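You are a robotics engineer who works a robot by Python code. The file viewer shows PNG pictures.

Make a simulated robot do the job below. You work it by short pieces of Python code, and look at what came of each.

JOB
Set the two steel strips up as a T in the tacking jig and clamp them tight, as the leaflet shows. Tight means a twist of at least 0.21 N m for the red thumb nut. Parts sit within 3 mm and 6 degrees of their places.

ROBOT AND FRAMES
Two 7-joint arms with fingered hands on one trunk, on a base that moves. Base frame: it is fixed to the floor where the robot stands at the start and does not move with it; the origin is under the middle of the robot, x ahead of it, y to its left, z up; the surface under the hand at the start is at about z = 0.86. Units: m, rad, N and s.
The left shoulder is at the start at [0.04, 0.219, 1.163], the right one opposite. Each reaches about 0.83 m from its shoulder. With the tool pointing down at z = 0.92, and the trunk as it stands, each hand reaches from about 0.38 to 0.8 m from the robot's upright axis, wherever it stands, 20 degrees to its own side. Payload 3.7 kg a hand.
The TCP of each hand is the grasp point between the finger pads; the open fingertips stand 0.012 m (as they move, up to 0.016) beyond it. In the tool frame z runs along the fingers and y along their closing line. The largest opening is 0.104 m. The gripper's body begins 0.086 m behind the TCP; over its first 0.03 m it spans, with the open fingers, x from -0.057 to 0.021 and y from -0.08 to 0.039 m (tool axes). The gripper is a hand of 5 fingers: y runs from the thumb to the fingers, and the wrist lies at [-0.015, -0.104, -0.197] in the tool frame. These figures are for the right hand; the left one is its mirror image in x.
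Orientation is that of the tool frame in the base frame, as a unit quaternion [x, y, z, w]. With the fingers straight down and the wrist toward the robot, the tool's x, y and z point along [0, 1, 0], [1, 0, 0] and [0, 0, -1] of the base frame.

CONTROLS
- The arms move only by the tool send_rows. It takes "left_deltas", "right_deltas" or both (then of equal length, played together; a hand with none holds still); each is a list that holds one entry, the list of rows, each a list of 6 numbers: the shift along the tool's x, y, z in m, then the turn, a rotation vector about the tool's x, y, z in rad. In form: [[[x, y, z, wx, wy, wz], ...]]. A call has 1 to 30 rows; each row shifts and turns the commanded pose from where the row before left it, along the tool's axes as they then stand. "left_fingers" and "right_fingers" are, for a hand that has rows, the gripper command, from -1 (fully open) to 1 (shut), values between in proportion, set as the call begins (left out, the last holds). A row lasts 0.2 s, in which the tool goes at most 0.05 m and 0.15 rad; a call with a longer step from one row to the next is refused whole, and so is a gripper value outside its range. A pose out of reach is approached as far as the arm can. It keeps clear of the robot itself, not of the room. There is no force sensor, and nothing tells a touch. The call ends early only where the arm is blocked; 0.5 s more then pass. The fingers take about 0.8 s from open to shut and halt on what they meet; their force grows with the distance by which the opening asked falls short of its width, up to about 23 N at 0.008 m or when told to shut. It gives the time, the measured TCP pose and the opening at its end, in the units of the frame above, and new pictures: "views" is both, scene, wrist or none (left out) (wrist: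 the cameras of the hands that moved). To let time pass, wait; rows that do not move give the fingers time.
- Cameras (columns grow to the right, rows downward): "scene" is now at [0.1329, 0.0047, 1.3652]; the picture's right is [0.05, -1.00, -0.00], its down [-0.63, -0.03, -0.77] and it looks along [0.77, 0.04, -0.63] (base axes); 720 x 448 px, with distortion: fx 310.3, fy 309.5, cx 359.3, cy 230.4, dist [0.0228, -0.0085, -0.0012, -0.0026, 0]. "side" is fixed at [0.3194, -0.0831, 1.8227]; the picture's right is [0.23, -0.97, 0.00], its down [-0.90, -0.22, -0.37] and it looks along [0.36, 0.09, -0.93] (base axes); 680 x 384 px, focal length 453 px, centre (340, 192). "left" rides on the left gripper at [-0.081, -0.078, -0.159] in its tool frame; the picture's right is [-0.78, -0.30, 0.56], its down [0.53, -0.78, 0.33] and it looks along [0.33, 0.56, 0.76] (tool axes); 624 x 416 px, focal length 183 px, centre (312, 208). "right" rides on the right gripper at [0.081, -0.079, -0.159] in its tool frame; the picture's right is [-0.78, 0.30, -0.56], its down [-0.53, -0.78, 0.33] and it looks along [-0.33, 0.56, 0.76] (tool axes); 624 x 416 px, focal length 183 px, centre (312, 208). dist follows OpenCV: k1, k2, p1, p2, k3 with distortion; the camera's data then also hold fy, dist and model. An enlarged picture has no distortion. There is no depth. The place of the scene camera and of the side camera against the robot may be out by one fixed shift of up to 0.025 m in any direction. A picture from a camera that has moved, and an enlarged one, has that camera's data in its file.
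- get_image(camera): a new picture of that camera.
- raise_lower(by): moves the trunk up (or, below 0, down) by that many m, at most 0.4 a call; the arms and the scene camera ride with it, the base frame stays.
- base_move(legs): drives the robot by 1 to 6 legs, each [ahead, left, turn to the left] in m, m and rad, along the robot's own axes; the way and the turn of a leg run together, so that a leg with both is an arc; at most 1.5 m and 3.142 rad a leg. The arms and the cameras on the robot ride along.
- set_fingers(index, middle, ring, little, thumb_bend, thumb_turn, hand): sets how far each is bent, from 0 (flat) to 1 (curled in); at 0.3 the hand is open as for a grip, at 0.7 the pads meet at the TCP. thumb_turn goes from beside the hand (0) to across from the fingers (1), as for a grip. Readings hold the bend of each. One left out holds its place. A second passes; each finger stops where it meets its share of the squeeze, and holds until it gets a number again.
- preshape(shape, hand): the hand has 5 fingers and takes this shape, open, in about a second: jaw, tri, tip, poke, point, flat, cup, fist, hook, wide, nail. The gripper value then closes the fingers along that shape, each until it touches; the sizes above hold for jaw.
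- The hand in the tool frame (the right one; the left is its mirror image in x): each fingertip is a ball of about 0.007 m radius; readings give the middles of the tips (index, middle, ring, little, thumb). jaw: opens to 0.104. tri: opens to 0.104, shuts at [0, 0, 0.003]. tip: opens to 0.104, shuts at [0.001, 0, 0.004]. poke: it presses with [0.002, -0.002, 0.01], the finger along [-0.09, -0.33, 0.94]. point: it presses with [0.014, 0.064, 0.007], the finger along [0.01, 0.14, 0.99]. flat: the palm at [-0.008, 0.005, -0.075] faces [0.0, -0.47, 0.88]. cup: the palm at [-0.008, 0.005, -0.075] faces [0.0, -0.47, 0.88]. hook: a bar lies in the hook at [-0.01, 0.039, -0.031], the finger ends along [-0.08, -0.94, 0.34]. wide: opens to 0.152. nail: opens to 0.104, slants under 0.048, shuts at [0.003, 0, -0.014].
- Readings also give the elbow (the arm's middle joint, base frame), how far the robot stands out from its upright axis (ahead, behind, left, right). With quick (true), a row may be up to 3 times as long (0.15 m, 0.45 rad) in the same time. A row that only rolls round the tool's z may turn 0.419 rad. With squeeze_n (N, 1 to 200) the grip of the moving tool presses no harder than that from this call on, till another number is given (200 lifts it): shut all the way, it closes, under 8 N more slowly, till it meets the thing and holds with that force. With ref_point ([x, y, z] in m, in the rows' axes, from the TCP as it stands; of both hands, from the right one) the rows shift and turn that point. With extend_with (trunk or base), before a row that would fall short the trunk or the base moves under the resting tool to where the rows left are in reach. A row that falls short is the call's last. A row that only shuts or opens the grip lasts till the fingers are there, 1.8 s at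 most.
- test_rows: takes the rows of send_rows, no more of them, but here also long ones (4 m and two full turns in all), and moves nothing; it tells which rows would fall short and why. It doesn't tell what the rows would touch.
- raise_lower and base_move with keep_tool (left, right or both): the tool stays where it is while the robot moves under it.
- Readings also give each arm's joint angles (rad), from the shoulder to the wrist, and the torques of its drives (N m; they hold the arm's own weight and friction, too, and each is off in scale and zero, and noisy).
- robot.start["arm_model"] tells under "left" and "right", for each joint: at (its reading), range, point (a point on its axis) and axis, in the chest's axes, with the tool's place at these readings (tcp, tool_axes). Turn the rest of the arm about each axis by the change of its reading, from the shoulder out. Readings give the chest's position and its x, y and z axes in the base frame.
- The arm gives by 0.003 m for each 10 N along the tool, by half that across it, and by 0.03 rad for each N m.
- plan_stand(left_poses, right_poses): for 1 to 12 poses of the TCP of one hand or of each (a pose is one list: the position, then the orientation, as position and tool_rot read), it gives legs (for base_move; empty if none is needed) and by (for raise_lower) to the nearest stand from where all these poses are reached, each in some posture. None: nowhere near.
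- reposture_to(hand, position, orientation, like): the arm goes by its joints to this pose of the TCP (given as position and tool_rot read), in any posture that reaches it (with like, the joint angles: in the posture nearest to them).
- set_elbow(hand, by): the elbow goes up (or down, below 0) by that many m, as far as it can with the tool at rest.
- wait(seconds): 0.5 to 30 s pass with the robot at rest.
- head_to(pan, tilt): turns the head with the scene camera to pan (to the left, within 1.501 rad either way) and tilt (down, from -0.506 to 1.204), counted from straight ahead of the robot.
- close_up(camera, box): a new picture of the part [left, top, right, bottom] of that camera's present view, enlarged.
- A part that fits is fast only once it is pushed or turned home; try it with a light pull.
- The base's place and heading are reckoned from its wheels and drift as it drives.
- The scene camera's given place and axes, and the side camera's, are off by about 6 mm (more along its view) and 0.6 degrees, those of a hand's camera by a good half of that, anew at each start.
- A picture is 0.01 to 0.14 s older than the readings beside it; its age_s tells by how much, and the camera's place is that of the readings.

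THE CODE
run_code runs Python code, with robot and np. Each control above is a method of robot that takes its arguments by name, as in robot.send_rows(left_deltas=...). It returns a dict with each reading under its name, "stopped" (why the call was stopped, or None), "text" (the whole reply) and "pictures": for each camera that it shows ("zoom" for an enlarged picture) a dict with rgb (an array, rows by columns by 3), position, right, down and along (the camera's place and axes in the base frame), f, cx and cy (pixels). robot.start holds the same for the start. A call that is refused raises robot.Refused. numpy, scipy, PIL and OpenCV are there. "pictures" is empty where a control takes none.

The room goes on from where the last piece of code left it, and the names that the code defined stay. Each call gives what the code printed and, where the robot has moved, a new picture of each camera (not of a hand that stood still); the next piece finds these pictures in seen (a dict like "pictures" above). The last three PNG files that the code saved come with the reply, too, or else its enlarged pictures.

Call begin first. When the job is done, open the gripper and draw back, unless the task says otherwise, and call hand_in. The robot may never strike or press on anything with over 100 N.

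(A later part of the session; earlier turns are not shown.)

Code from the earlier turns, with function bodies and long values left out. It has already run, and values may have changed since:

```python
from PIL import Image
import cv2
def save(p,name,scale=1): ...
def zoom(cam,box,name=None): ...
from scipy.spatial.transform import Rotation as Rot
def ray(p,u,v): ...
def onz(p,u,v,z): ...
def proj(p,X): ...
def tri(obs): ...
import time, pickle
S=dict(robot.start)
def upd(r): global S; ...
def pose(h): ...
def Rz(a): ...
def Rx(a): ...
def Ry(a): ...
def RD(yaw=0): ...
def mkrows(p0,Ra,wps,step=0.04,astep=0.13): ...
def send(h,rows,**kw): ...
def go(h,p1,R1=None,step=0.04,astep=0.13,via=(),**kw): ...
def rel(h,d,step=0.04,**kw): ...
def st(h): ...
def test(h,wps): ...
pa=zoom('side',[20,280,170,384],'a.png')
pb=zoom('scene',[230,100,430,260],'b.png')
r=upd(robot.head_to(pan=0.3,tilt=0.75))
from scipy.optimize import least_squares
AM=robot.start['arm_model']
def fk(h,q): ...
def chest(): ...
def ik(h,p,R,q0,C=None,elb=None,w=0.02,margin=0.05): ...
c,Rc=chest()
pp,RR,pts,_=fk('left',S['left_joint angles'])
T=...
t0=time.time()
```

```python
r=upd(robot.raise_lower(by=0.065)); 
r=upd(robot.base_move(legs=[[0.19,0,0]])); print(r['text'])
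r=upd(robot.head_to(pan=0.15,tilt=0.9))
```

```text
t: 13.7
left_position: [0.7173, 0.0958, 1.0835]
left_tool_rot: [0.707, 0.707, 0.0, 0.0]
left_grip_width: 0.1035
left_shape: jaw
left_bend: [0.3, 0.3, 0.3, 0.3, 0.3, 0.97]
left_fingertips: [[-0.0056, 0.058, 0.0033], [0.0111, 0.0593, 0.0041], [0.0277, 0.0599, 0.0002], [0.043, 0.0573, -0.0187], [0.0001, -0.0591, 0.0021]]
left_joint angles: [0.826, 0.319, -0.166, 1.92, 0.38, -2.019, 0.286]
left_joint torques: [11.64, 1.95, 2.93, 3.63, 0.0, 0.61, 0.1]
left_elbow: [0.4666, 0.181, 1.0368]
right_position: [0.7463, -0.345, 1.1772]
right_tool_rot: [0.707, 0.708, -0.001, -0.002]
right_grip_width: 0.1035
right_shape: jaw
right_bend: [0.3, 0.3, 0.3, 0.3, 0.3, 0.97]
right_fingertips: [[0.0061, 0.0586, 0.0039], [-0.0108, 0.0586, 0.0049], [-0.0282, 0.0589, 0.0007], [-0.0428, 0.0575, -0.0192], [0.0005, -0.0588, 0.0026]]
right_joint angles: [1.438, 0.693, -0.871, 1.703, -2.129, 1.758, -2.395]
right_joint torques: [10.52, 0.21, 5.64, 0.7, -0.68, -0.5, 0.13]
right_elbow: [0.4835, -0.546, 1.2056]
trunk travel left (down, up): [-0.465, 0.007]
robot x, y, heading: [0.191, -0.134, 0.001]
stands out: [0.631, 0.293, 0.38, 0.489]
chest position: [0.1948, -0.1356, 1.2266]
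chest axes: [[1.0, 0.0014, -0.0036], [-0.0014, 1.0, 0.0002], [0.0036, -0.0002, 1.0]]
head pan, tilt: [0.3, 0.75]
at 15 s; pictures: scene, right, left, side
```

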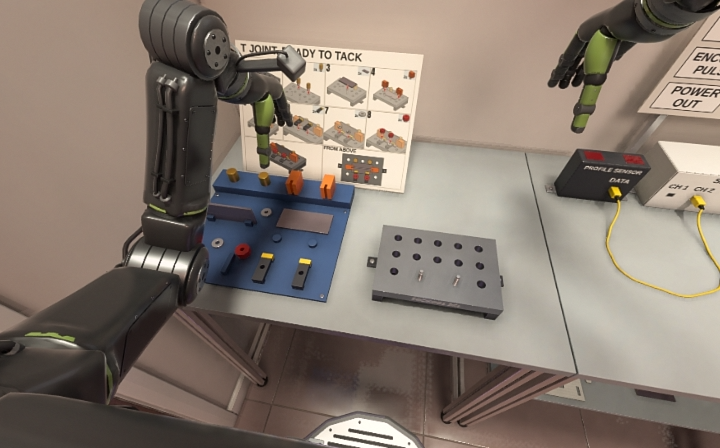

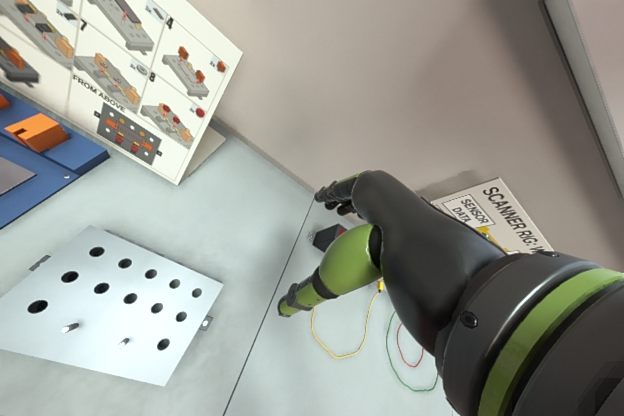

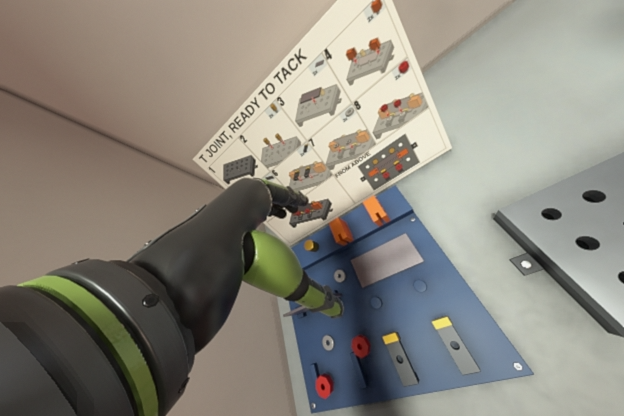

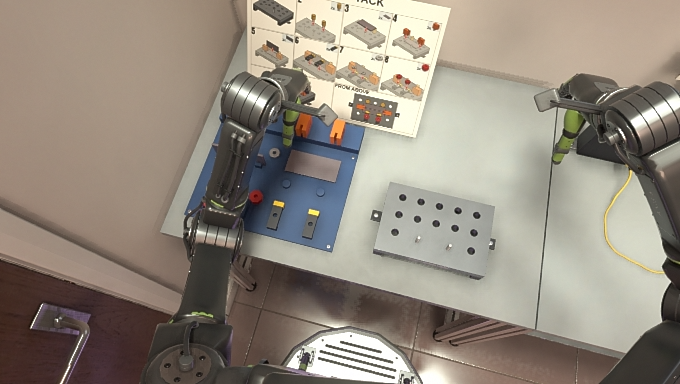

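```python
print(test('left',[([0.70,-0.12,1.02],RD(-20))]))
r=go('left',[0.70,-0.12,1.02],RD(-20)); st('left')
for sh in ['nail','tri','tip']:
    r=upd(robot.preshape(shape=sh,hand='left')); print(sh,S['left_grip_width'],S['left_bend'],S['left_fingertips'])
    for g in [0,0.4,0.7,1.0]:
        r=send('left',[[0]*6]*3,fingers=g); print('  ',g,S['left_grip_width'],S['left_bend'],S['left_fingertips'])
        if g==0.4: zoom('left',[200,130,420,330],sh+'.png')
```

```text
every row is in reach
left fingertips at the last pose, as now bent (base frame): [[0.752, -0.145, 1.019], [0.758, -0.13, 1.018], [0.765, -0.114, 1.022], [0.768, -0.099, 1.041], [0.644, -0.1, 1.02]]
left p [ 0.6982 -0.1229  1.0238] rpy [  0.07   0.09 -19.95] w 0.1035 q [ 0.93  0.22 -0.79  1.84  0.53 -1.73  0.62] elb [0.4898, 0.1385, 1.0506] t 17.0
nail 0.1032 [0.31, 0.92, 0.93, 0.93, 0.3, 0.97] [[-0.0005, 0.0578, 0.0027], [0.0093, -0.0038, -0.0465], [0.0248, -0.0077, -0.0512], [0.0371, -0.0088, -0.0564], [0.0001, -0.0591, 0.0021]]
   0 0.0524 [0.56, 0.93, 0.95, 0.96, 0.38, 1.0] [[0.0, 0.0328, -0.0115], [0.0094, -0.0034, -0.0468], [0.0249, -0.0062, -0.0557], [0.0363, -0.0081, -0.0619], [0.0005, -0.0344, -0.0129]]
   0.4 0.0319 [0.7, 0.93, 0.95, 0.96, 0.5, 1.0] [[-0.002, 0.0235, -0.0152], [0.0094, -0.0034, -0.0468], [0.0249, -0.0062, -0.0557], [0.0363, -0.0081, -0.0619], [-0.0017, -0.0235, -0.0154]]
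   0.7 0.0161 [0.73, 0.93, 0.95, 0.96, 0.5, 1.0] [[-0.0035, 0.0143, -0.0144], [0.0094, -0.0034, -0.0468], [0.0249, -0.0062, -0.0557], [0.0363, -0.0081, -0.0619], [-0.0031, -0.0163, -0.015]]
   1.0 0.0003 [0.77, 0.95, 0.97, 0.98, 0.51, 1.0] [[-0.0039, 0.0044, -0.0137], [0.0088, -0.0038, -0.0508], [0.0253, -0.0066, -0.0581], [0.0356, -0.0083, -0.0649], [-0.0029, -0.0078, -0.0156]]
tri 0.091 [0.33, 0.37, 0.97, 0.97, 0.35, 0.98] [[-0.0071, 0.0554, 0.0026], [0.0102, 0.0493, 0.0036], [0.0246, -0.0071, -0.058], [0.0369, -0.0069, -0.0635], [-0.0008, -0.0567, 0.0035]]
   0 0.0511 [0.5, 0.5, 0.95, 0.96, 0.5, 1.0] [[-0.0078, 0.0331, 0.0047], [0.0088, 0.0326, 0.0046], [0.0249, -0.0069, -0.0545], [0.0357, -0.008, -0.0622], [-0.0006, -0.0346, 0.0032]]
   0.4 0.0309 [0.58, 0.58, 0.95, 0.96, 0.58, 1.0] [[-0.0073, 0.0223, 0.0042], [0.0084, 0.022, 0.004], [0.0249, -0.0069, -0.0545], [0.0357, -0.008, -0.0622], [-0.0008, -0.0224, 0.0028]]
   0.7 0.0172 [0.64, 0.65, 0.95, 0.96, 0.63, 1.0] [[-0.0094, 0.0147, 0.0039], [0.0093, 0.014, 0.004], [0.0249, -0.0069, -0.0545], [0.0357, -0.008, -0.0622], [-0.0002, -0.0157, 0.0028]]
   1.0 0.0 [0.71, 0.73, 0.98, 0.99, 0.72, 1.0] [[-0.0114, -0.0002, 0.0031], [0.0099, -0.0033, 0.0007], [0.0249, -0.0077, -0.0607], [0.0357, -0.0081, -0.0658], [-0.0015, 0.0026, 0.0001]]
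tip 0.0953 [0.32, 0.92, 0.96, 0.97, 0.34, 0.98] [[-0.0018, 0.0556, 0.0035], [0.0078, -0.0053, -0.0444], [0.025, -0.0072, -0.0574], [0.0359, -0.0086, -0.0621], [-0.0002, -0.0536, 0.0031]]
   0 0.0503 [0.5, 0.93, 0.95, 0.96, 0.51, 1.0] [[-0.0003, 0.0317, 0.0037], [0.0085, -0.0037, -0.047], [0.0251, -0.0072, -0.0556], [0.0359, -0.008, -0.0616], [0.0003, -0.0346, 0.0029]]
   0.4 0.0297 [0.57, 0.93, 0.95, 0.96, 0.58, 1.0] [[-0.0008, 0.0211, 0.0042], [0.0085, -0.0037, -0.047], [0.0253, -0.0072, -0.054], [0.0374, -0.0075, -0.061], [-0.0001, -0.0249, 0.0033]]
   0.7 0.0138 [0.64, 0.93, 0.96, 0.97, 0.64, 1.0] [[0.0006, 0.0142, 0.0038], [0.0093, -0.0035, -0.0482], [0.0251, -0.0066, -0.0562], [0.0364, -0.0084, -0.0631], [0.0004, -0.0159, 0.0029]]
   1.0 0.0001 [0.7, 0.96, 0.98, 0.99, 0.72, 1.0] [[-0.0019, 0.0021, 0.0045], [0.0089, -0.0039, -0.0518], [0.0256, -0.0078, -0.0598], [0.0359, -0.0082, -0.0654], [0.0019, -0.0055, 0.0016]]
at 39 s; pictures: scene, left, side, nail.png, tri.png, tip.png
```

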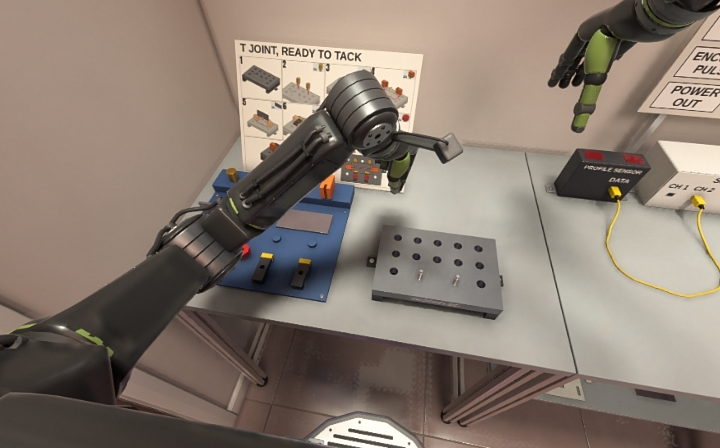

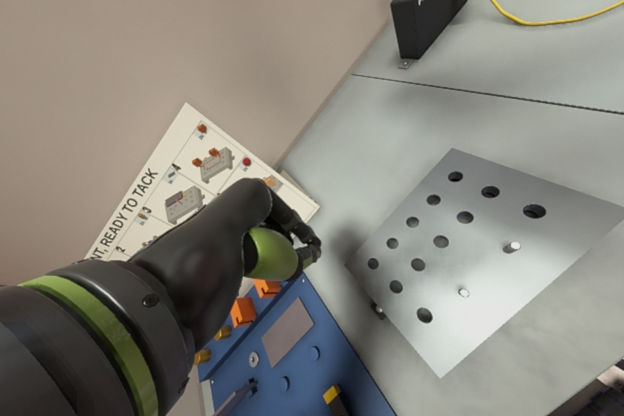

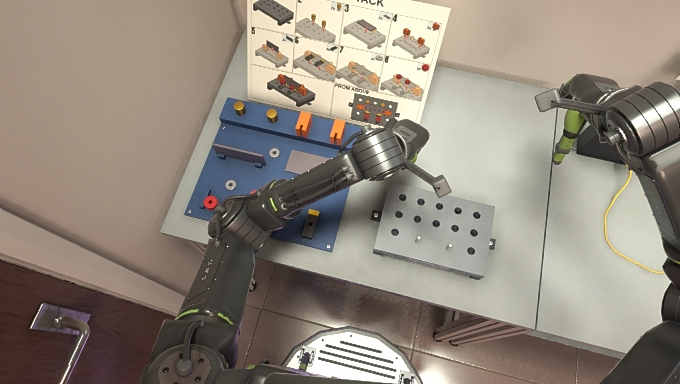

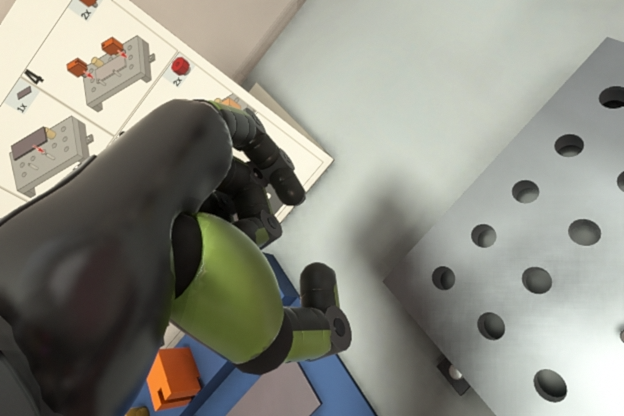

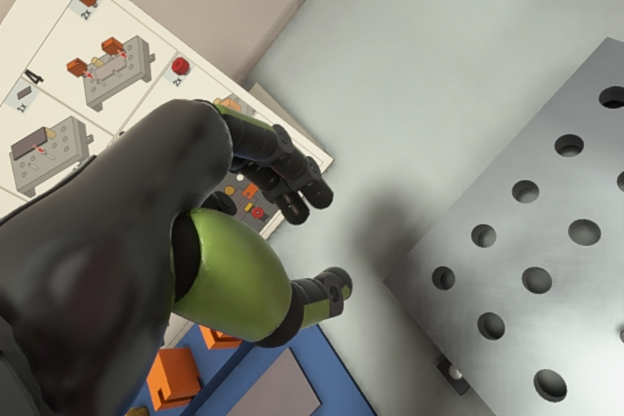

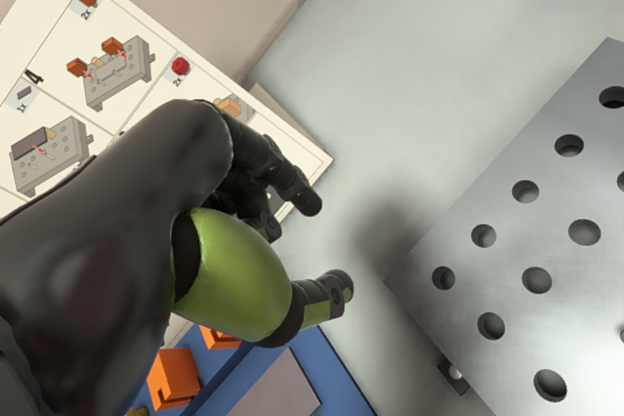

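```python
CAL={'left':np.zeros(6),'right':np.zeros(6),'scene':np.zeros(6),'side':np.zeros(6)}
def corr(p,c):
    Rm=np.array([p['right'],p['down'],p['along']],float).T
    U,_,Vt=np.linalg.svd(Rm);Rm=U@Vt
    q=dict(p); q['position']=np.array(p['position'])+Rm@c[:3]
    R2=Rm@Rot.from_rotvec(c[3:6]).as_matrix(); q['right'],q['down'],q['along']=R2.T
    if len(c)>6: q['f']=p['f']*(1+c[6])
    return q
def full(cam):
    r=upd(robot.get_image(camera=cam)); p=r['pictures'][cam]; return p
def camnow(cam):
    p=full(cam)
    return p
def look(cam,X,rad,name=None,base=None):
    """zoom on 3D point X with radius rad (m); returns calibrated picture"""
    p=base if base is not None else full(cam); H,W=p['rgb'].shape[:2]
    pc=corr(p,CAL[cam]); X=np.array(X,float)
    pts=np.array([X+rad*np.array(d) for d in [(1,0,0),(-1,0,0),(0,1,0),(0,-1,0),(.7,.7,0),(-.7,.7,0),(.7,-.7,0),(-.7,-.7,0),(0,0,.5),(0,0,-.5)]])
    uv=proj(pc,pts); lo=uv.min(0);hi=uv.max(0); c=(lo+hi)/2
    w=max(hi[0]-lo[0],(hi[1]-lo[1])*W/H,W/6.); w=min(w,W); hh=w*H/W
    l=np.clip(c[0]-w/2,0,W-w); t=np.clip(c[1]-hh/2,0,H-hh)
    z=zoom(cam,[l,t,l+w,t+hh]); raw=dict(z)
    z=corr(z,CAL[cam]); z['raw']=raw; z['cam']=cam
    if name: save(z,name)
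    return z
def rect(p,c,z,half,res=0.0002):
    """top view: image up=+x, left=+y"""
    hx,hy=(half,half) if np.isscalar(half) else half
    xs=c[0]+hx-np.arange(int(2*hx/res))*res; ys=c[1]+hy-np.arange(int(2*hy/res))*res
    X=np.stack(np.broadcast_arrays(xs[:,None],ys[None,:],z),-1)
    uv=proj(p,X).astype(np.float32)
    return cv2.remap(np.ascontiguousarray(p['rgb']).astype(np.uint8),uv[...,0],uv[...,1],cv2.INTER_CUBIC),xs,ys
def grid(im,xs,ys,stp=0.01):
    im=im.copy()
    for x in np.arange(np.ceil(xs[-1]/stp),np.floor(xs[0]/stp)+1)*stp:
        i=int(round((xs[0]-x)/(xs[0]-xs[1]))); cv2.line(im,(0,i),(12,i),(0,255,255),1); cv2.putText(im,'%.3f'%x,(14,i+4),0,0.35,(0,255,255),1)
        for y in np.arange(np.ceil(ys[-1]/stp),np.floor(ys[0]/stp)+1)*stp:
            j=int(round((ys[0]-y)/(ys[0]-ys[1]))); cv2.drawMarker(im,(j,i),(0,255,255),cv2.MARKER_CROSS,4,1)
    for k,y in enumerate(np.arange(np.ceil(ys[-1]/stp),np.floor(ys[0]/stp)+1)*stp):
        j=int(round((ys[0]-y)/(ys[0]-ys[1]))); cv2.putText(im,'%.3f'%y,(j-18,10+10*(k%2)),0,0.35,(0,255,255),1)
    return im
def show(im,name): Image.fromarray(im).save(name)
p=look('left',[0.645,-0.21,0.90],0.11,'a.png')
im,xs,ys=rect(p,[0.645,-0.21],0.90,(0.09,0.14),0.0003); show(grid(im,xs,ys),'b.png')
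p=look('scene',[0.645,-0.21,0.90],0.11)
im,xs,ys=rect(p,[0.645,-0.21],0.90,(0.09,0.14),0.0003); show(grid(im,xs,ys),'c.png')
```

```text
at 39 s; pictures: a.png, b.png, c.png
```

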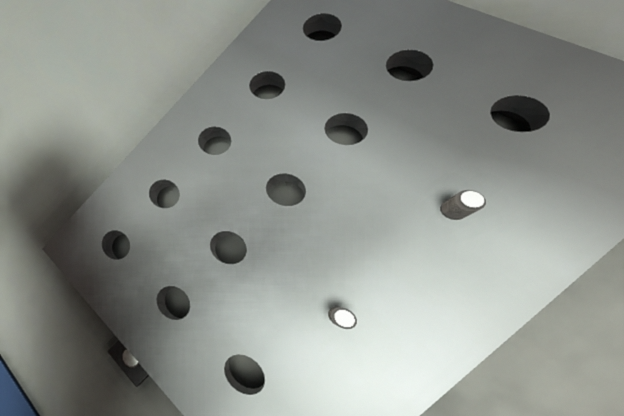

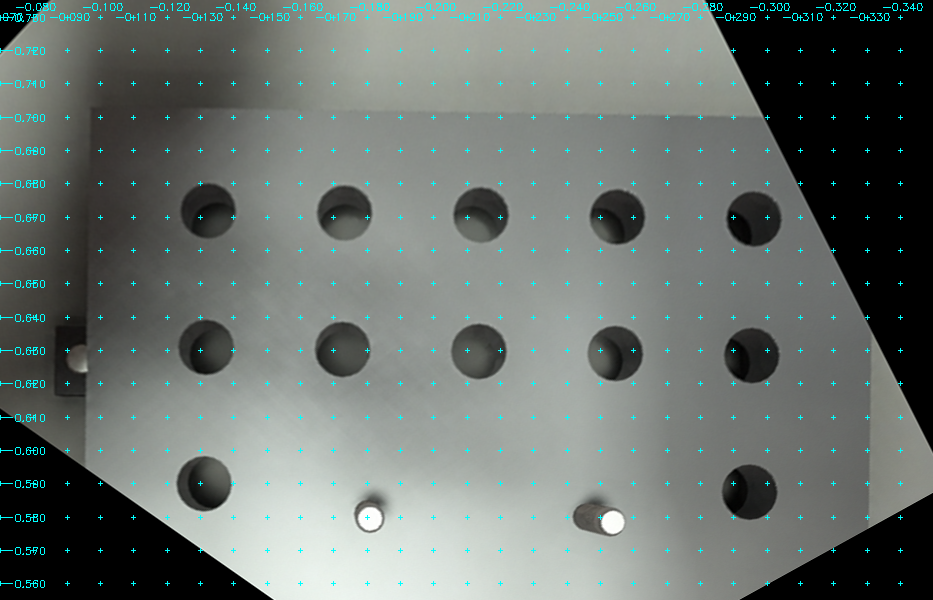

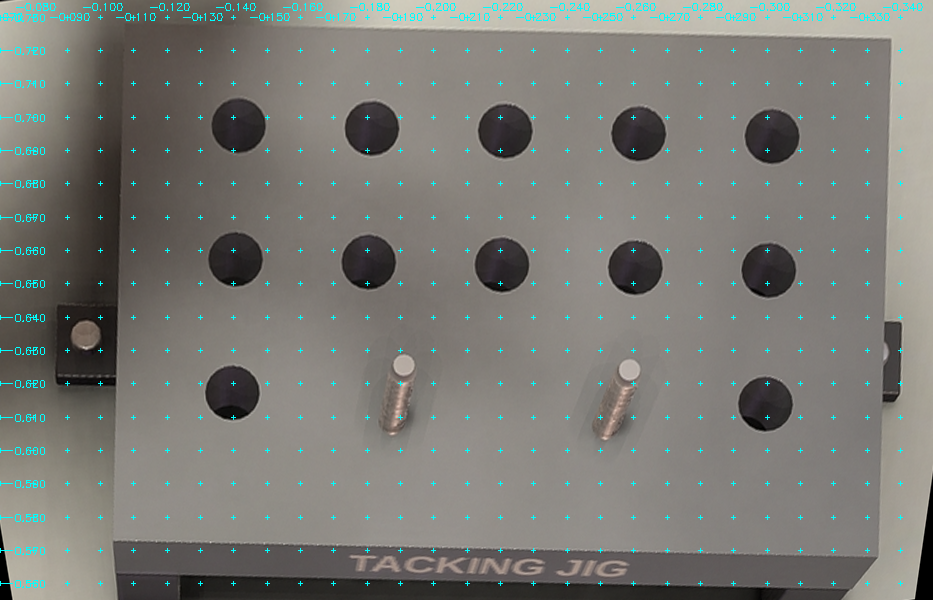

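```python
from scipy.ndimage import map_coordinates, gaussian_filter
def fitcirc(p,c,z,r,sign=1,search=0.005,chan=None,tol=0.0012,res=0.00015,dbg=None):
    half=r+search+0.003
    im,xs,ys=rect(p,c,z,half,res); valid=(im.sum(2)>0)
    g=im.astype(float).mean(2) if chan is None else chan(im.astype(float))
    g=gaussian_filter(np.log(np.maximum(g,0)+15) if chan is None else g,1.2)
    th=np.linspace(0,2*np.pi,72,endpoint=False); cs,sn=np.cos(th),np.sin(th)
    def samp(x,y): return map_coordinates(g,[(xs[0]-x)/res,(ys[0]-y)/res],order=1,mode='nearest')
    o=np.arange(-search,search+1e-9,0.0004); OX,OY=np.meshgrid(o,o,indexing='ij')
    sc=samp(c[0]+OX[...,None]+(r+0.0006)*cs,c[1]+OY[...,None]+(r+0.0006)*sn)-samp(c[0]+OX[...,None]+(r-0.0006)*cs,c[1]+OY[...,None]+(r-0.0006)*sn)
    sc=np.abs(sc) if sign==0 else sc*sign
    sc=(np.sign(sc)*np.sqrt(np.abs(sc))).mean(-1); i,j=np.unravel_index(sc.argmax(),sc.shape); cx,cy=c[0]+o[i],c[1]+o[j]; rr=r
    for it in range(2):
        rs=rr+np.linspace(-tol,tol,49); v=samp(cx+rs[None]*cs[:,None],cy+rs[None]*sn[:,None]); d=np.gradient(v,axis=1); d=np.abs(d) if sign==0 else d*sign
        k=d.argmax(1); px=cx+rs[k]*cs;py=cy+rs[k]*sn
        s=least_squares(lambda a:(np.hypot(px-a[0],py-a[1])-a[2])*1000,[cx,cy,rr],loss='cauchy',f_scale=0.1); cx,cy,rr=s.x
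    inl=(np.abs(s.fun)<0.2).mean()
    if valid.mean()<0.9: inl*=0.5 if valid[int(np.clip((xs[0]-cx)/res,0,len(xs)-1)),int(np.clip((ys[0]-cy)/res,0,len(ys)-1))] else 0
    if dbg is not None:
        im=im.copy(); cv2.circle(im,(int(round((ys[0]-cy)/res*16)),int(round((xs[0]-cx)/res*16))),int(rr/res*16),(0,255,0),1,cv2.LINE_AA,4); dbg.append(im)
    return np.array([cx,cy,z]),rr,inl
HO=[(i,j) for i in (1,0) for j in (2,1,0,-1,-2)]+[(-1,2),(-1,-2)]
JIG=np.array([0.6297,-0.2135,0.904,-0.016,0.04])
def jp(a,b,dz=0,J=None):
    J=JIG if J is None else J; c,s=np.cos(J[3]),np.sin(J[3]); return np.array([J[0]+c*a-s*b,J[1]+s*a+c*b,J[2]+dz])
OBS=[]
def collect(cam,off=(0,0)):
    b=full(cam); n=0
    for cy in (0.045,-0.045):
        p=look(cam,jp(0.005,cy)+np.r_[off,0],0.068,base=b)
        for i,j in HO:
            if j*cy<0: continue
            X,rr,inl=fitcirc(p,jp(i*0.04,j*0.04)[:2]+np.array(off),JIG[2],0.008,search=0.007)
            if inl>0.8 and abs(rr-0.008)<0.0005:
                raw={k:v for k,v in p['raw'].items() if k!='rgb'}
                OBS.append((cam,raw,(i,j),proj(p,X),S['t'],rr)); n+=1
    return n
send('left',[[0]*6]*2,fingers=0.6)
print(collect('left'))
PS=[([0.70,-0.17,0.98],RD(-10)),([0.65,-0.22,1.00],RD(0)),([0.63,-0.19,0.98],RD(-45)),([0.60,-0.22,0.99],RD(-90)),([0.66,-0.16,1.03],RD(-85)),([0.70,-0.16,1.02],Ry(-20)@RD(-30)),([0.66,-0.10,0.98],Rx(-15)@RD(-40)),([0.70,-0.10,0.99],RD(0))]
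for P,R in PS:
    r=go('left',P,R); st('left'); print(collect('left'))
    if r['stopped']: break
save(zoom('left',[0,0,624,416]),'a.png')
```

```text
11
left p [ 0.7025 -0.167   0.977 ] rpy [-0.06 -0.25 -9.98] w 0.0206 q [ 0.96  0.15 -1.02  1.72  0.41 -1.66  0.92] elb [0.4962, 0.1146, 1.0554] t 40.9
12
left p [ 0.6493 -0.2224  1.0004] rpy [0.08 0.08 0.16] w 0.0206 q [ 1.11  0.   -1.2   1.73  0.46 -1.88  1.31] elb [0.5176, 0.0661, 1.0903] t 41.8
10
left p [ 0.6288 -0.1883  0.9802] rpy [  0.15   0.06 -45.33] w 0.0206 q [ 1.12  0.34 -1.23  1.92  0.83 -1.35  0.63] elb [0.5073, 0.1736, 1.0986] t 43.6
11
left p [ 0.6031 -0.2188  0.9909] rpy [  0.11  -0.   -89.89] w 0.0206 q [ 1.18  0.28 -1.2   1.71  1.38 -1.23 -0.27] elb [0.5188, 0.1548, 1.1146] t 45.2
9
left p [ 0.6565 -0.1604  1.0285] rpy [ -0.47  -0.21 -85.07] w 0.0206 q [ 1.24  0.38 -1.11  1.61  1.5  -1.3  -0.37] elb [0.5172, 0.1866, 1.1374] t 46.2
12
left p [ 0.7015 -0.1614  1.0211] rpy [ 10.42 -17.7  -31.62] w 0.0206 q [ 1.07  0.37 -1.19  1.98  0.36 -1.38  0.8 ] elb [0.5015, 0.1791, 1.0912] t 48.1
12
left p [ 0.659  -0.0986  0.9813] rpy [-11.66  -9.35 -38.55] w 0.0206 q [ 0.94  0.7  -1.04  1.98  0.98 -1.01  0.51] elb [0.4427, 0.2739, 1.085] t 49.7
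12
left p [ 0.7003 -0.0999  0.9883] rpy [ 0.08 -0.08 -0.32] w 0.0206 q [ 1.1   0.37 -1.14  1.84  0.56 -1.69  1.16] elb [0.5037, 0.1822, 1.0986] t 52.0
12
at 52 s; pictures: scene, left, side, a.png
```

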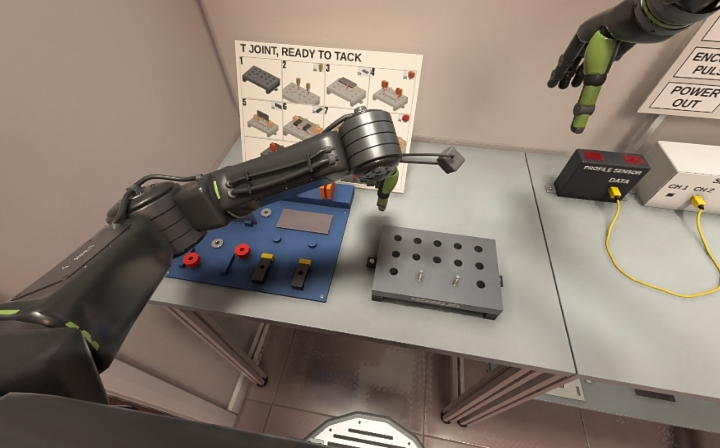

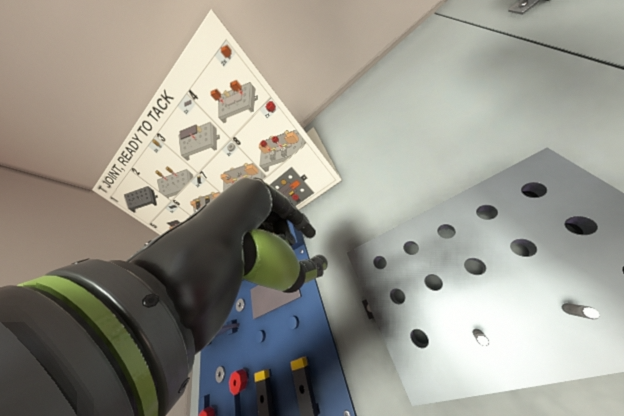

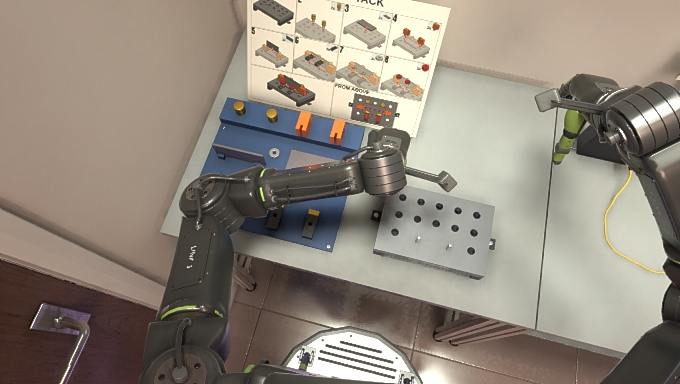

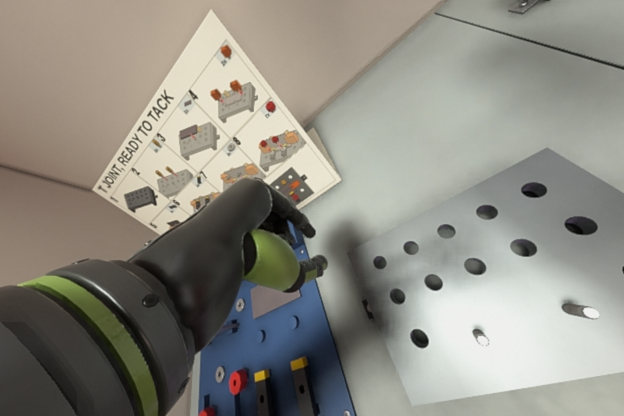

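```python
def ba(cams,fitJ=True,fitf=False):
    ob=[o for o in OBS if o[0] in cams]
    n=7 if fitf else 6
    def un(x):
        J=x[:5] if fitJ else JIG
        return J,{c:x[5+n*i:5+n*i+n] for i,c in enumerate(cams)}
    def f(x):
        J,C=un(x); e=[]
        for cam,raw,(i,j),uv,t,rr in ob:
            p=corr(raw,C[cam]); X=jp(i*J[4],j*J[4],0,J)
            e.append((proj(p,X)-uv)/p['f']*np.linalg.norm(X-p['position'])*1000)
        return np.concatenate(e+[(x[:5]-JIG)*(1e-3 if fitJ else 1)])
    x0=np.r_[JIG,np.zeros(n*len(cams))]
    s=least_squares(f,x0,loss='soft_l1',f_scale=0.5,x_scale=0.001)
    J,C=un(s.x); e=s.fun[:-5].reshape(-1,2)
    print('J',J,'rms mm',np.sqrt((e**2).mean()),C)
    for t in sorted(set((o[0],o[4]) for o in ob)):
        m=np.array([(o[0],o[4])==t for o in ob]); print(t,m.sum(),e[m].mean(0).round(2),e[m].std(0).round(2))
    cov=np.linalg.inv(s.jac.T@s.jac)*(e**2).mean(); print('sd',np.sqrt(np.diag(cov))*1000)
    return J,C
J,C=ba(['left']); J2,C2=ba(['left'],fitf=True); print(np.mean([o[5] for o in OBS]))
```

```text
J [ 0.6308 -0.2161  0.9051 -0.0171  0.0399] rms mm 0.8286670139595577 {'left': array([ 0.0027, -0.0008,  0.0006,  0.0066, -0.0028, -0.0024])}
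('left', 39.9) 11 [-0.74 -0.89] [0.21 0.32]
('left', 40.9) 12 [0.35 1.03] [0.38 0.17]
('left', 41.8) 10 [-0.08  0.06] [0.13 0.08]
('left', 43.6) 11 [ 0.01 -2.23] [0.18 0.23]
('left', 45.2) 9 [ 0.37 -0.67] [0.17 0.07]
('left', 46.2) 12 [0.53 0.38] [0.14 0.09]
('left', 48.1) 12 [-0.38  0.47] [0.18 0.15]
('left', 49.7) 12 [-1.31  0.1 ] [0.16 0.35]
('left', 52.0) 12 [ 0.8  -0.13] [0.5  0.23]
sd [0.2645 0.2747 0.6862 2.4485 0.0987 1.1047 1.0695 0.6552 3.3744 3.7546 2.6876]
J [ 0.6308 -0.2163  0.9048 -0.0162  0.0399] rms mm 0.7718817425301917 {'left': array([ 0.0029, -0.0005, -0.0027,  0.0067, -0.0024, -0.0035,  0.0187])}
('left', 39.9) 11 [-0.26 -0.82] [0.24 0.16]
('left', 40.9) 12 [0.09 0.94] [0.2  0.26]
('left', 41.8) 10 [0.06 0.27] [0.21 0.23]
('left', 43.6) 11 [ 0.07 -2.36] [0.24 0.05]
('left', 45.2) 9 [ 0.05 -0.46] [0.19 0.2 ]
('left', 46.2) 12 [0.63 0.44] [0.17 0.23]
('left', 48.1) 12 [-0.47  0.48] [0.71 0.24]
('left', 49.7) 12 [-0.84 -0.04] [0.28 0.11]
('left', 52.0) 12 [ 0.36 -0.17] [0.25 0.26]
sd [0.253  0.2479 0.6222 2.2216 0.084  0.9298 0.926  0.9249 2.7876 2.7852 2.3967 3.9921]
0.008043944599565962
at 52 s; pictures: none, as the robot has not moved
```

```python
JIG=np.r_[J[:4],0.04]; CAL['left']=C['left']
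def holeobs(cam,holes=None,base=None,off=None):
    b=base if base is not None else full(cam); out=[]
    for cy in (0.045,-0.045):
        hs=[(i,j) for i,j in (holes or HO) if j*cy>=0]
        if not hs: continue
        p=look(cam,jp(0.005,cy),0.068,base=b)
        for i,j in hs:
            X,rr,inl=fitcirc(p,jp(i*0.04,j*0.04)[:2],JIG[2],0.008,search=0.004)
            if inl>0.7 and abs(rr-0.008)<0.0004: out.append((p,jp(i*0.04,j*0.04),proj(p,X),(i,j)))
    return out
def pnp(obs,sp=0.002,sr=0.006,verbose=True):
    def f(c):
        e=[]
        for p,X,uv,_ in obs:
            q=corr(p,c); e.append((proj(q,X)-uv)/q['f']*np.linalg.norm(X-q['position'])/0.0001)
        return np.concatenate(e+[c[:3]/sp,c[3:]/sr])
    s=least_squares(f,np.zeros(6),x_scale=0.001,loss='soft_l1',f_scale=2)
    if verbose: print(' pnp n',len(obs),'rms %.2f mm'%(np.sqrt((s.fun[:-6]**2).mean())*0.1),'c',(s.x*1000).round(1))
    return s.x
for k,d in enumerate([(0,0,0),(0,0,0),(0,0,0),(0,-0.002,0),(0,-0.002,0),(0,-0.002,0),(0,0.006,0)]):
    r=send('left',[[d[1],d[0],-d[2],0,0,0]]); 
    ob=holeobs('left'); c=pnp(ob); q=corr(ob[0][0],c); 
    print(S['left_position'],S['left_tool_rot'],'cam',ob[0][0]['position'],'pnp',q['position'],'hole px',ob[3][3],(ob[3][2]-[ob[3][0]['cx'],ob[3][0]['cy']])/ob[3][0]['f']*200)
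```

```text
pnp n 13 rms 0.06 mm c [-0.4 -1.9 -1.  -4.5  0.3  4.1]
[0.7002, -0.0998, 0.9884] [0.709, 0.705, 0.001, 0.0] cam [ 0.6206 -0.1826  1.1451] pnp [ 0.6216 -0.1836  1.1467] hole px (0, 2) [93.2846 96.2303]
 pnp n 13 rms 0.05 mm c [-0.5 -1.8 -1.  -4.4  0.7  3.9]
[0.7003, -0.0998, 0.9884] [0.709, 0.705, 0.001, 0.0] cam [ 0.6207 -0.1826  1.1451] pnp [ 0.6217 -0.1835  1.1467] hole px (0, 2) [93.328  96.2741]
 pnp n 13 rms 0.05 mm c [-0.5 -1.9 -1.  -4.5  0.5  4. ]
[0.7003, -0.0998, 0.9884] [0.709, 0.705, 0.001, 0.0] cam [ 0.6207 -0.1826  1.1451] pnp [ 0.6217 -0.1836  1.1467] hole px (0, 2) [93.3537 96.2789]
 pnp n 13 rms 0.05 mm c [-0.7 -2.3 -0.9 -2.8  0.5  3. ]
[0.7001, -0.1011, 0.9875] [0.709, 0.705, 0.001, 0.0] cam [ 0.6204 -0.1846  1.1437] pnp [ 0.6219 -0.1855  1.1455] hole px (0, 2) [91.3085 97.2325]
 pnp n 13 rms 0.05 mm c [-0.5 -1.8  0.3 -3.5  1.7  4.3]
[0.7015, -0.1051, 0.9871] [0.709, 0.705, 0.001, 0.0] cam [ 0.6205 -0.187   1.1446] pnp [ 0.6222 -0.1874  1.1452] hole px (0, 2) [89.7812 98.3752]
 pnp n 13 rms 0.05 mm c [-1.  -2.2  0.2 -2.6  0.1  0.7]
[0.7004, -0.1056, 0.9882] [0.709, 0.705, 0.001, 0.0] cam [ 0.6196 -0.189   1.145 ] pnp [ 0.6217 -0.1894  1.1462] hole px (0, 2) [87.9733 98.6626]
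 pnp n 13 rms 0.05 mm c [-0.2 -2.7 -0.3 -3.6  0.9  2.5]
[0.7012, -0.0994, 0.987] [0.709, 0.705, 0.001, 0.001] cam [ 0.6207 -0.1818  1.1451] pnp [ 0.6227 -0.1832  1.1464] hole px (0, 2) [94.0629 97.2816]
at 55 s; pictures: scene, side, 119_zoom.png, 122_zoom.png, 123_zoom.png
```

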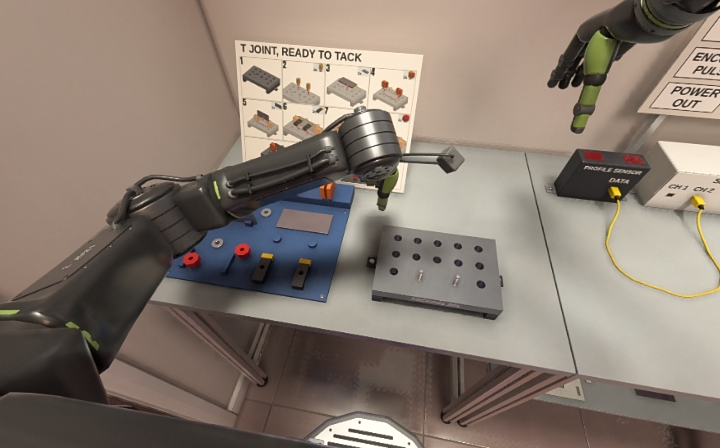

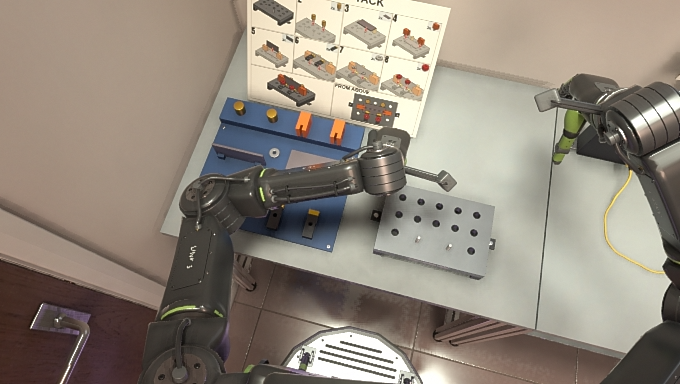

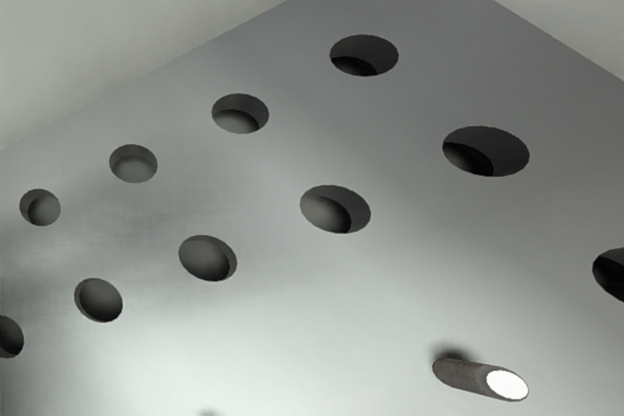

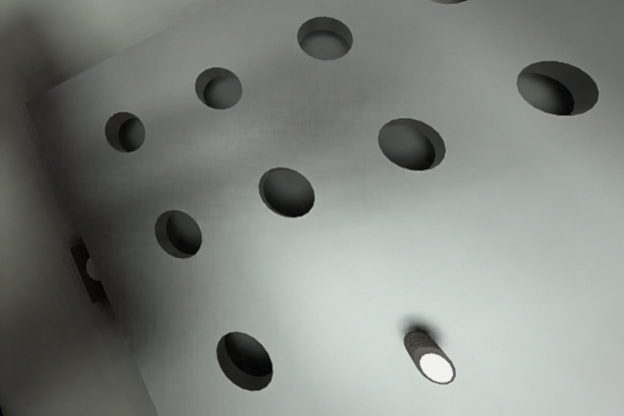

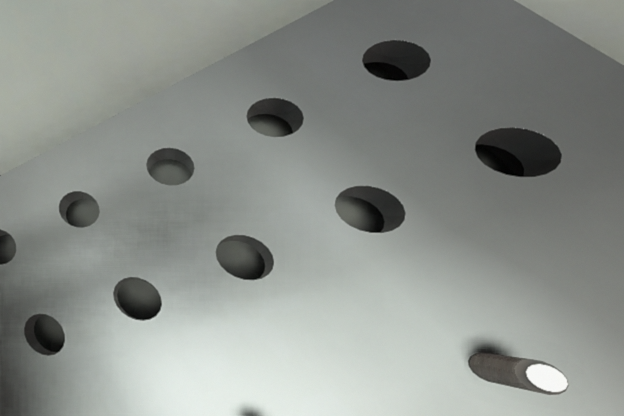

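```python
def elbow_ok():
    e=S['left_elbow']; lim=0.25 if e[0]<0.38 else 0.29
    return e[1]<lim
def gosafe(p1,R1=None,via=(),chunk=3,step=0.035,astep=0.12,h='left'):
    p,R=pose(h); rows=mkrows(p,R,list(via)+[(p1,R1)],step,astep)
    for i in range(0,len(rows),chunk):
        r=send(h,rows[i:i+chunk])
        if r['stopped']: return False
        if h=='left' and not elbow_ok():
            print('elbow out',S['left_elbow'])
            if S['left_elbow'][2]>0.99: r=upd(robot.set_elbow(hand='left',by=-0.04)); print('  ->',S['left_elbow'])
            if not elbow_ok(): return False
    return True
def settle(h,p1,R1,n=1):
    for i in range(n): r=go(h,p1,R1)
    return r
r=upd(robot.set_elbow(hand='left',by=-0.06)); st('left')
print(gosafe([0.72,0.06,1.0],RD(0))); st('left')
V1=[]
b=full('left')
p=look('left',[0.62,0.09,0.87],0.09,'a.png',b); V1.append(p)
p=look('left',[0.72,0.08,0.87],0.09,'b.png',b); V1.append(p)
p=look('left',[0.80,0.08,0.90],0.08,'c.png',b); V1.append(p)
```

```text
left p [ 0.701  -0.0998  0.9865] rpy [ 0.    0.   -0.32] w 0.0206 q [ 0.88  0.23 -0.86  1.84  0.34 -1.8   0.92] elb [0.4814, 0.1411, 1.0397] t 55.9
True
left p [0.7194 0.0595 1.0002] rpy [ 0.   -0.16 -0.32] w 0.0206 q [ 0.79  0.6  -0.6   1.93  0.57 -1.66  0.68] elb [0.4322, 0.253, 1.0487] t 58.0
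at 58 s; pictures: scene, left, side, a.png, b.png, c.png
```

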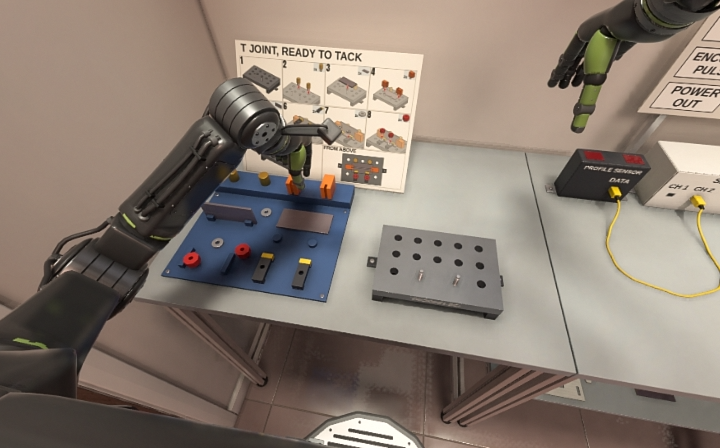

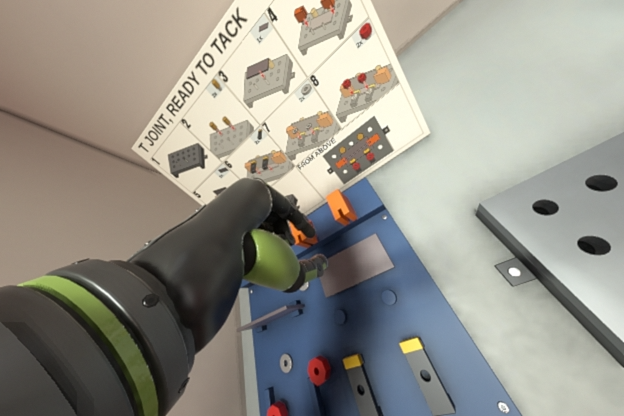

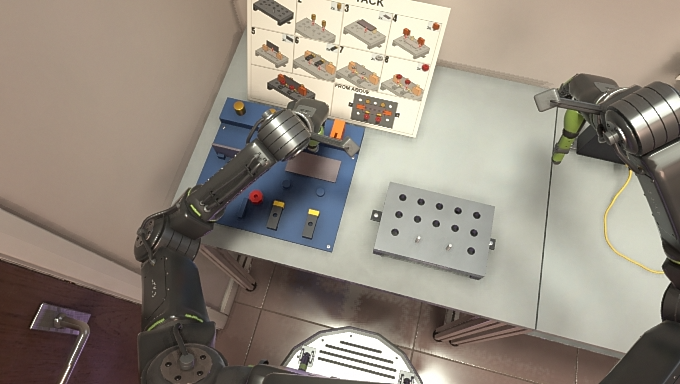

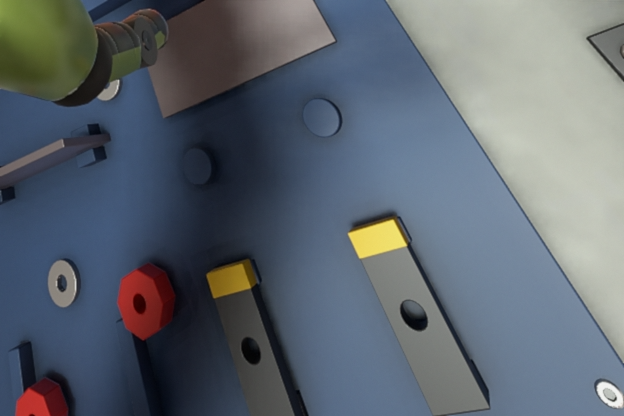

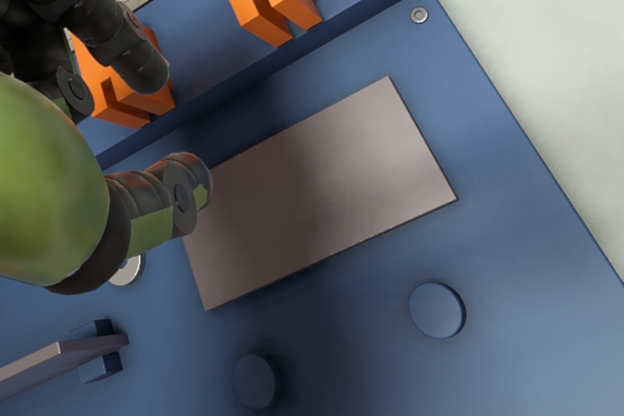

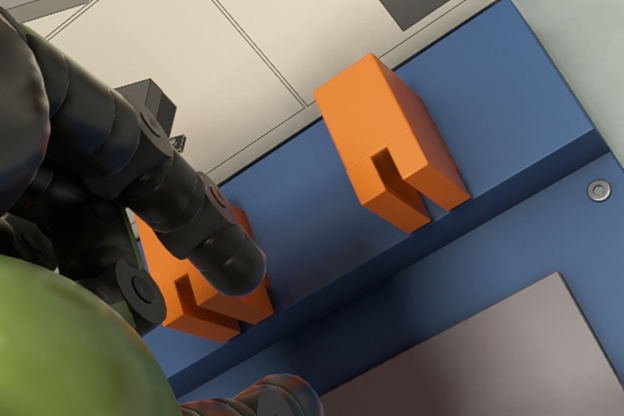

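```python
r=upd(robot.set_elbow(hand='left',by=-0.07)); st('left')
print(gosafe([0.76,0.17,1.0],RD(5),chunk=2)); st('left')
b=full('left')
p=look('left',[0.62,0.2,0.87],0.09,'a.png',b); V1.append(p)
p=look('left',[0.72,0.12,0.87],0.09,'b.png',b); V1.append(p)
p=look('left',[0.80,0.14,0.90],0.09,'c.png',b); V1.append(p)
```

```text
left p [0.7194 0.0599 1.0004] rpy [0.   0.16 0.  ] w 0.0206 q [ 0.62  0.24 -0.22  1.92  0.24 -1.83  0.3 ] elb [0.425, 0.1519, 0.9865] t 59.3
True
left p [0.7612 0.1669 1.0004] rpy [ 0.32 -0.18  4.94] w 0.0206 q [ 0.67  0.38 -0.07  1.71  0.32 -1.7   0.18] elb [0.4326, 0.1987, 1.0098] t 61.5
at 62 s; pictures: scene, left, side, a.png, b.png, c.png
```

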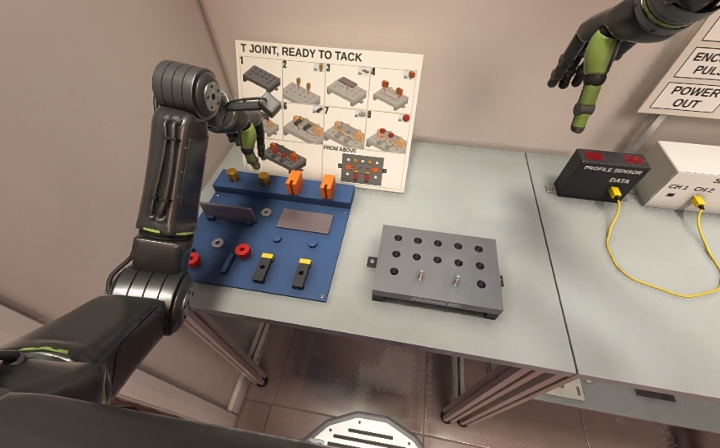

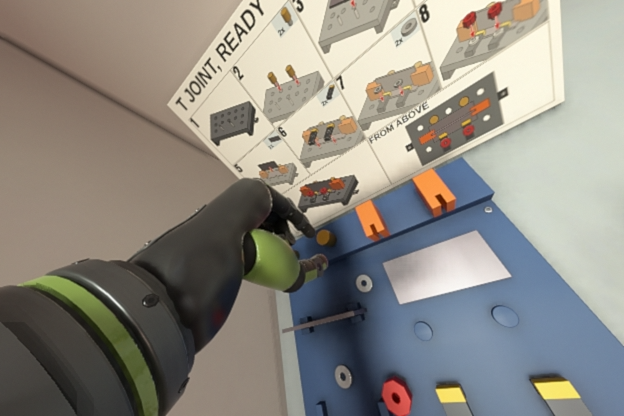

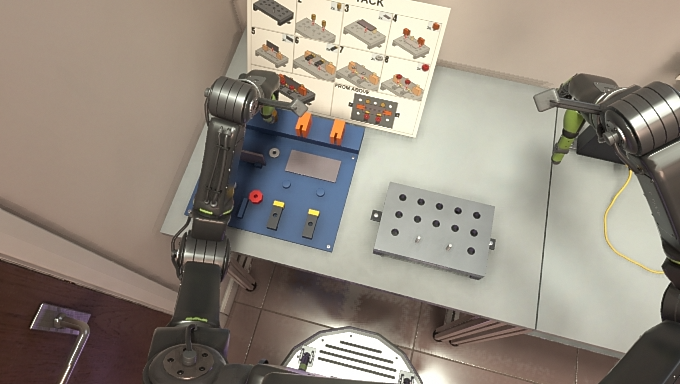

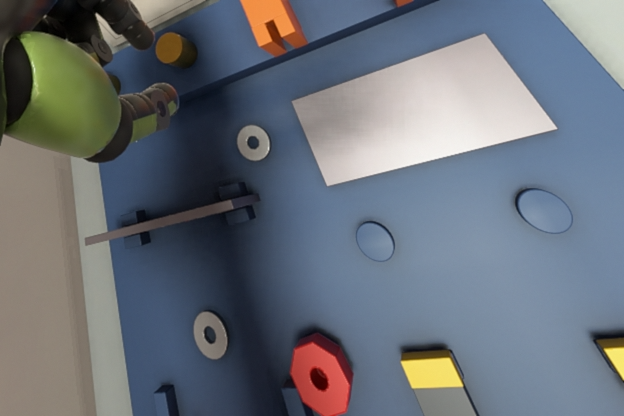

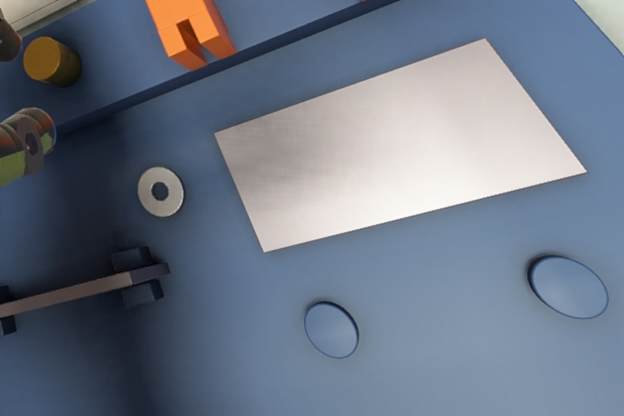

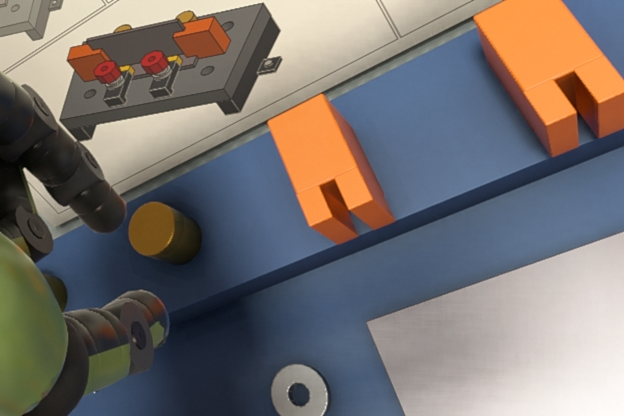

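```python
def ba2(cams):
    ob=[o for o in OBS if o[0] in cams]; views=sorted(set((o[0],o[4]) for o in ob))
    nc=len(cams)
    def un(x): return np.r_[x[:4],0.04],{c:x[4+6*i:10+6*i] for i,c in enumerate(cams)},{v:x[4+6*nc+6*i:10+6*nc+6*i] for i,v in enumerate(views)}
    def f(x):
        J,C,N=un(x); e=[]; cache={}
        for cam,raw,(i,j),uv,t,rr in ob:
            if (cam,t) not in cache:
                p=corr(raw,C[cam]); n=N[(cam,t)]
                Rm=np.array([p['right'],p['down'],p['along']]).T; tcp=p['position']+Rm@np.array([0,0.035,0.191])
                dR=Rot.from_rotvec(n[3:]).as_matrix(); cache[(cam,t)]=(tcp+n[:3]+dR@(p['position']-tcp),dR@Rm)
            o,Rm=cache[(cam,t)]; Y=Rm.T@(jp(i*.04,j*.04,0,J)-o)
            e.append((Y[:2]/Y[2]-(uv-[raw['cx'],raw['cy']])/raw['f'])*np.linalg.norm(Y)/0.0001)
        for v in views: e+= [N[v][:3]/0.0008,N[v][3:]/0.003]
        for c in cams: e+=[C[c][:3]/0.003,C[c][3:]/0.005]
        return np.concatenate(e)
    s=least_squares(f,np.r_[JIG[:4],np.zeros(6*nc+6*len(views))],x_scale=0.001,loss='soft_l1',f_scale=3)
    J,C,N=un(s.x); print('J',J,C,'rms',np.sqrt((s.fun[:2*len(ob)]**2).mean())*0.1)
    for v in views: print(v,(N[v]*1000).round(1))
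    print('sd',np.sqrt(np.diag(np.linalg.inv(s.jac.T@s.jac)))[:4+6*nc]*1000)
    return J,C
J,C=ba2(['left'])
PS1=zoom('scene',[200,160,365,305],'a.png'); PD1=zoom('side',[230,110,370,255],'b.png'); PS2=zoom('scene',[225,30,435,200],'c.png')
```

```text
J [ 0.6309 -0.2163  0.9057 -0.0162  0.04  ] {'left': array([ 0.0014, -0.0035,  0.0004, -0.0003,  0.0003,  0.0004])} rms 0.032938773438822726
('left', 39.9) [ 0.9 -0.5 -0.3  1.7 -0.2 -0.8]
('left', 40.9) [-1.2  0.6 -0.1 -2.2  0.   0.2]
('left', 41.8) [-0.1  0.  -0.5 -0.1  1.1  0.5]
('left', 43.6) [ 0.4 -1.7  0.3 -1.1 -0.5 -1. ]
('left', 45.2) [-0.7 -0.  -0.  -0.8 -0.2  0.5]
('left', 46.2) [-0.2  0.6  0.2 -0.4  0.5  0.4]
('left', 48.1) [ 0.5  0.6 -0.6  0.1  1.6  0.2]
('left', 49.7) [ 0.8  0.5  0.3  0.4 -0.4  0.7]
('left', 52.0) [-0.5 -0.4  0.6  1.8  0.3 -0.3]
sd [0.5967 0.5401 1.7187 3.4767 1.0857 0.905  1.3147 2.1893 1.7598 2.6438]
at 62 s; pictures: a.png, b.png, c.png
```

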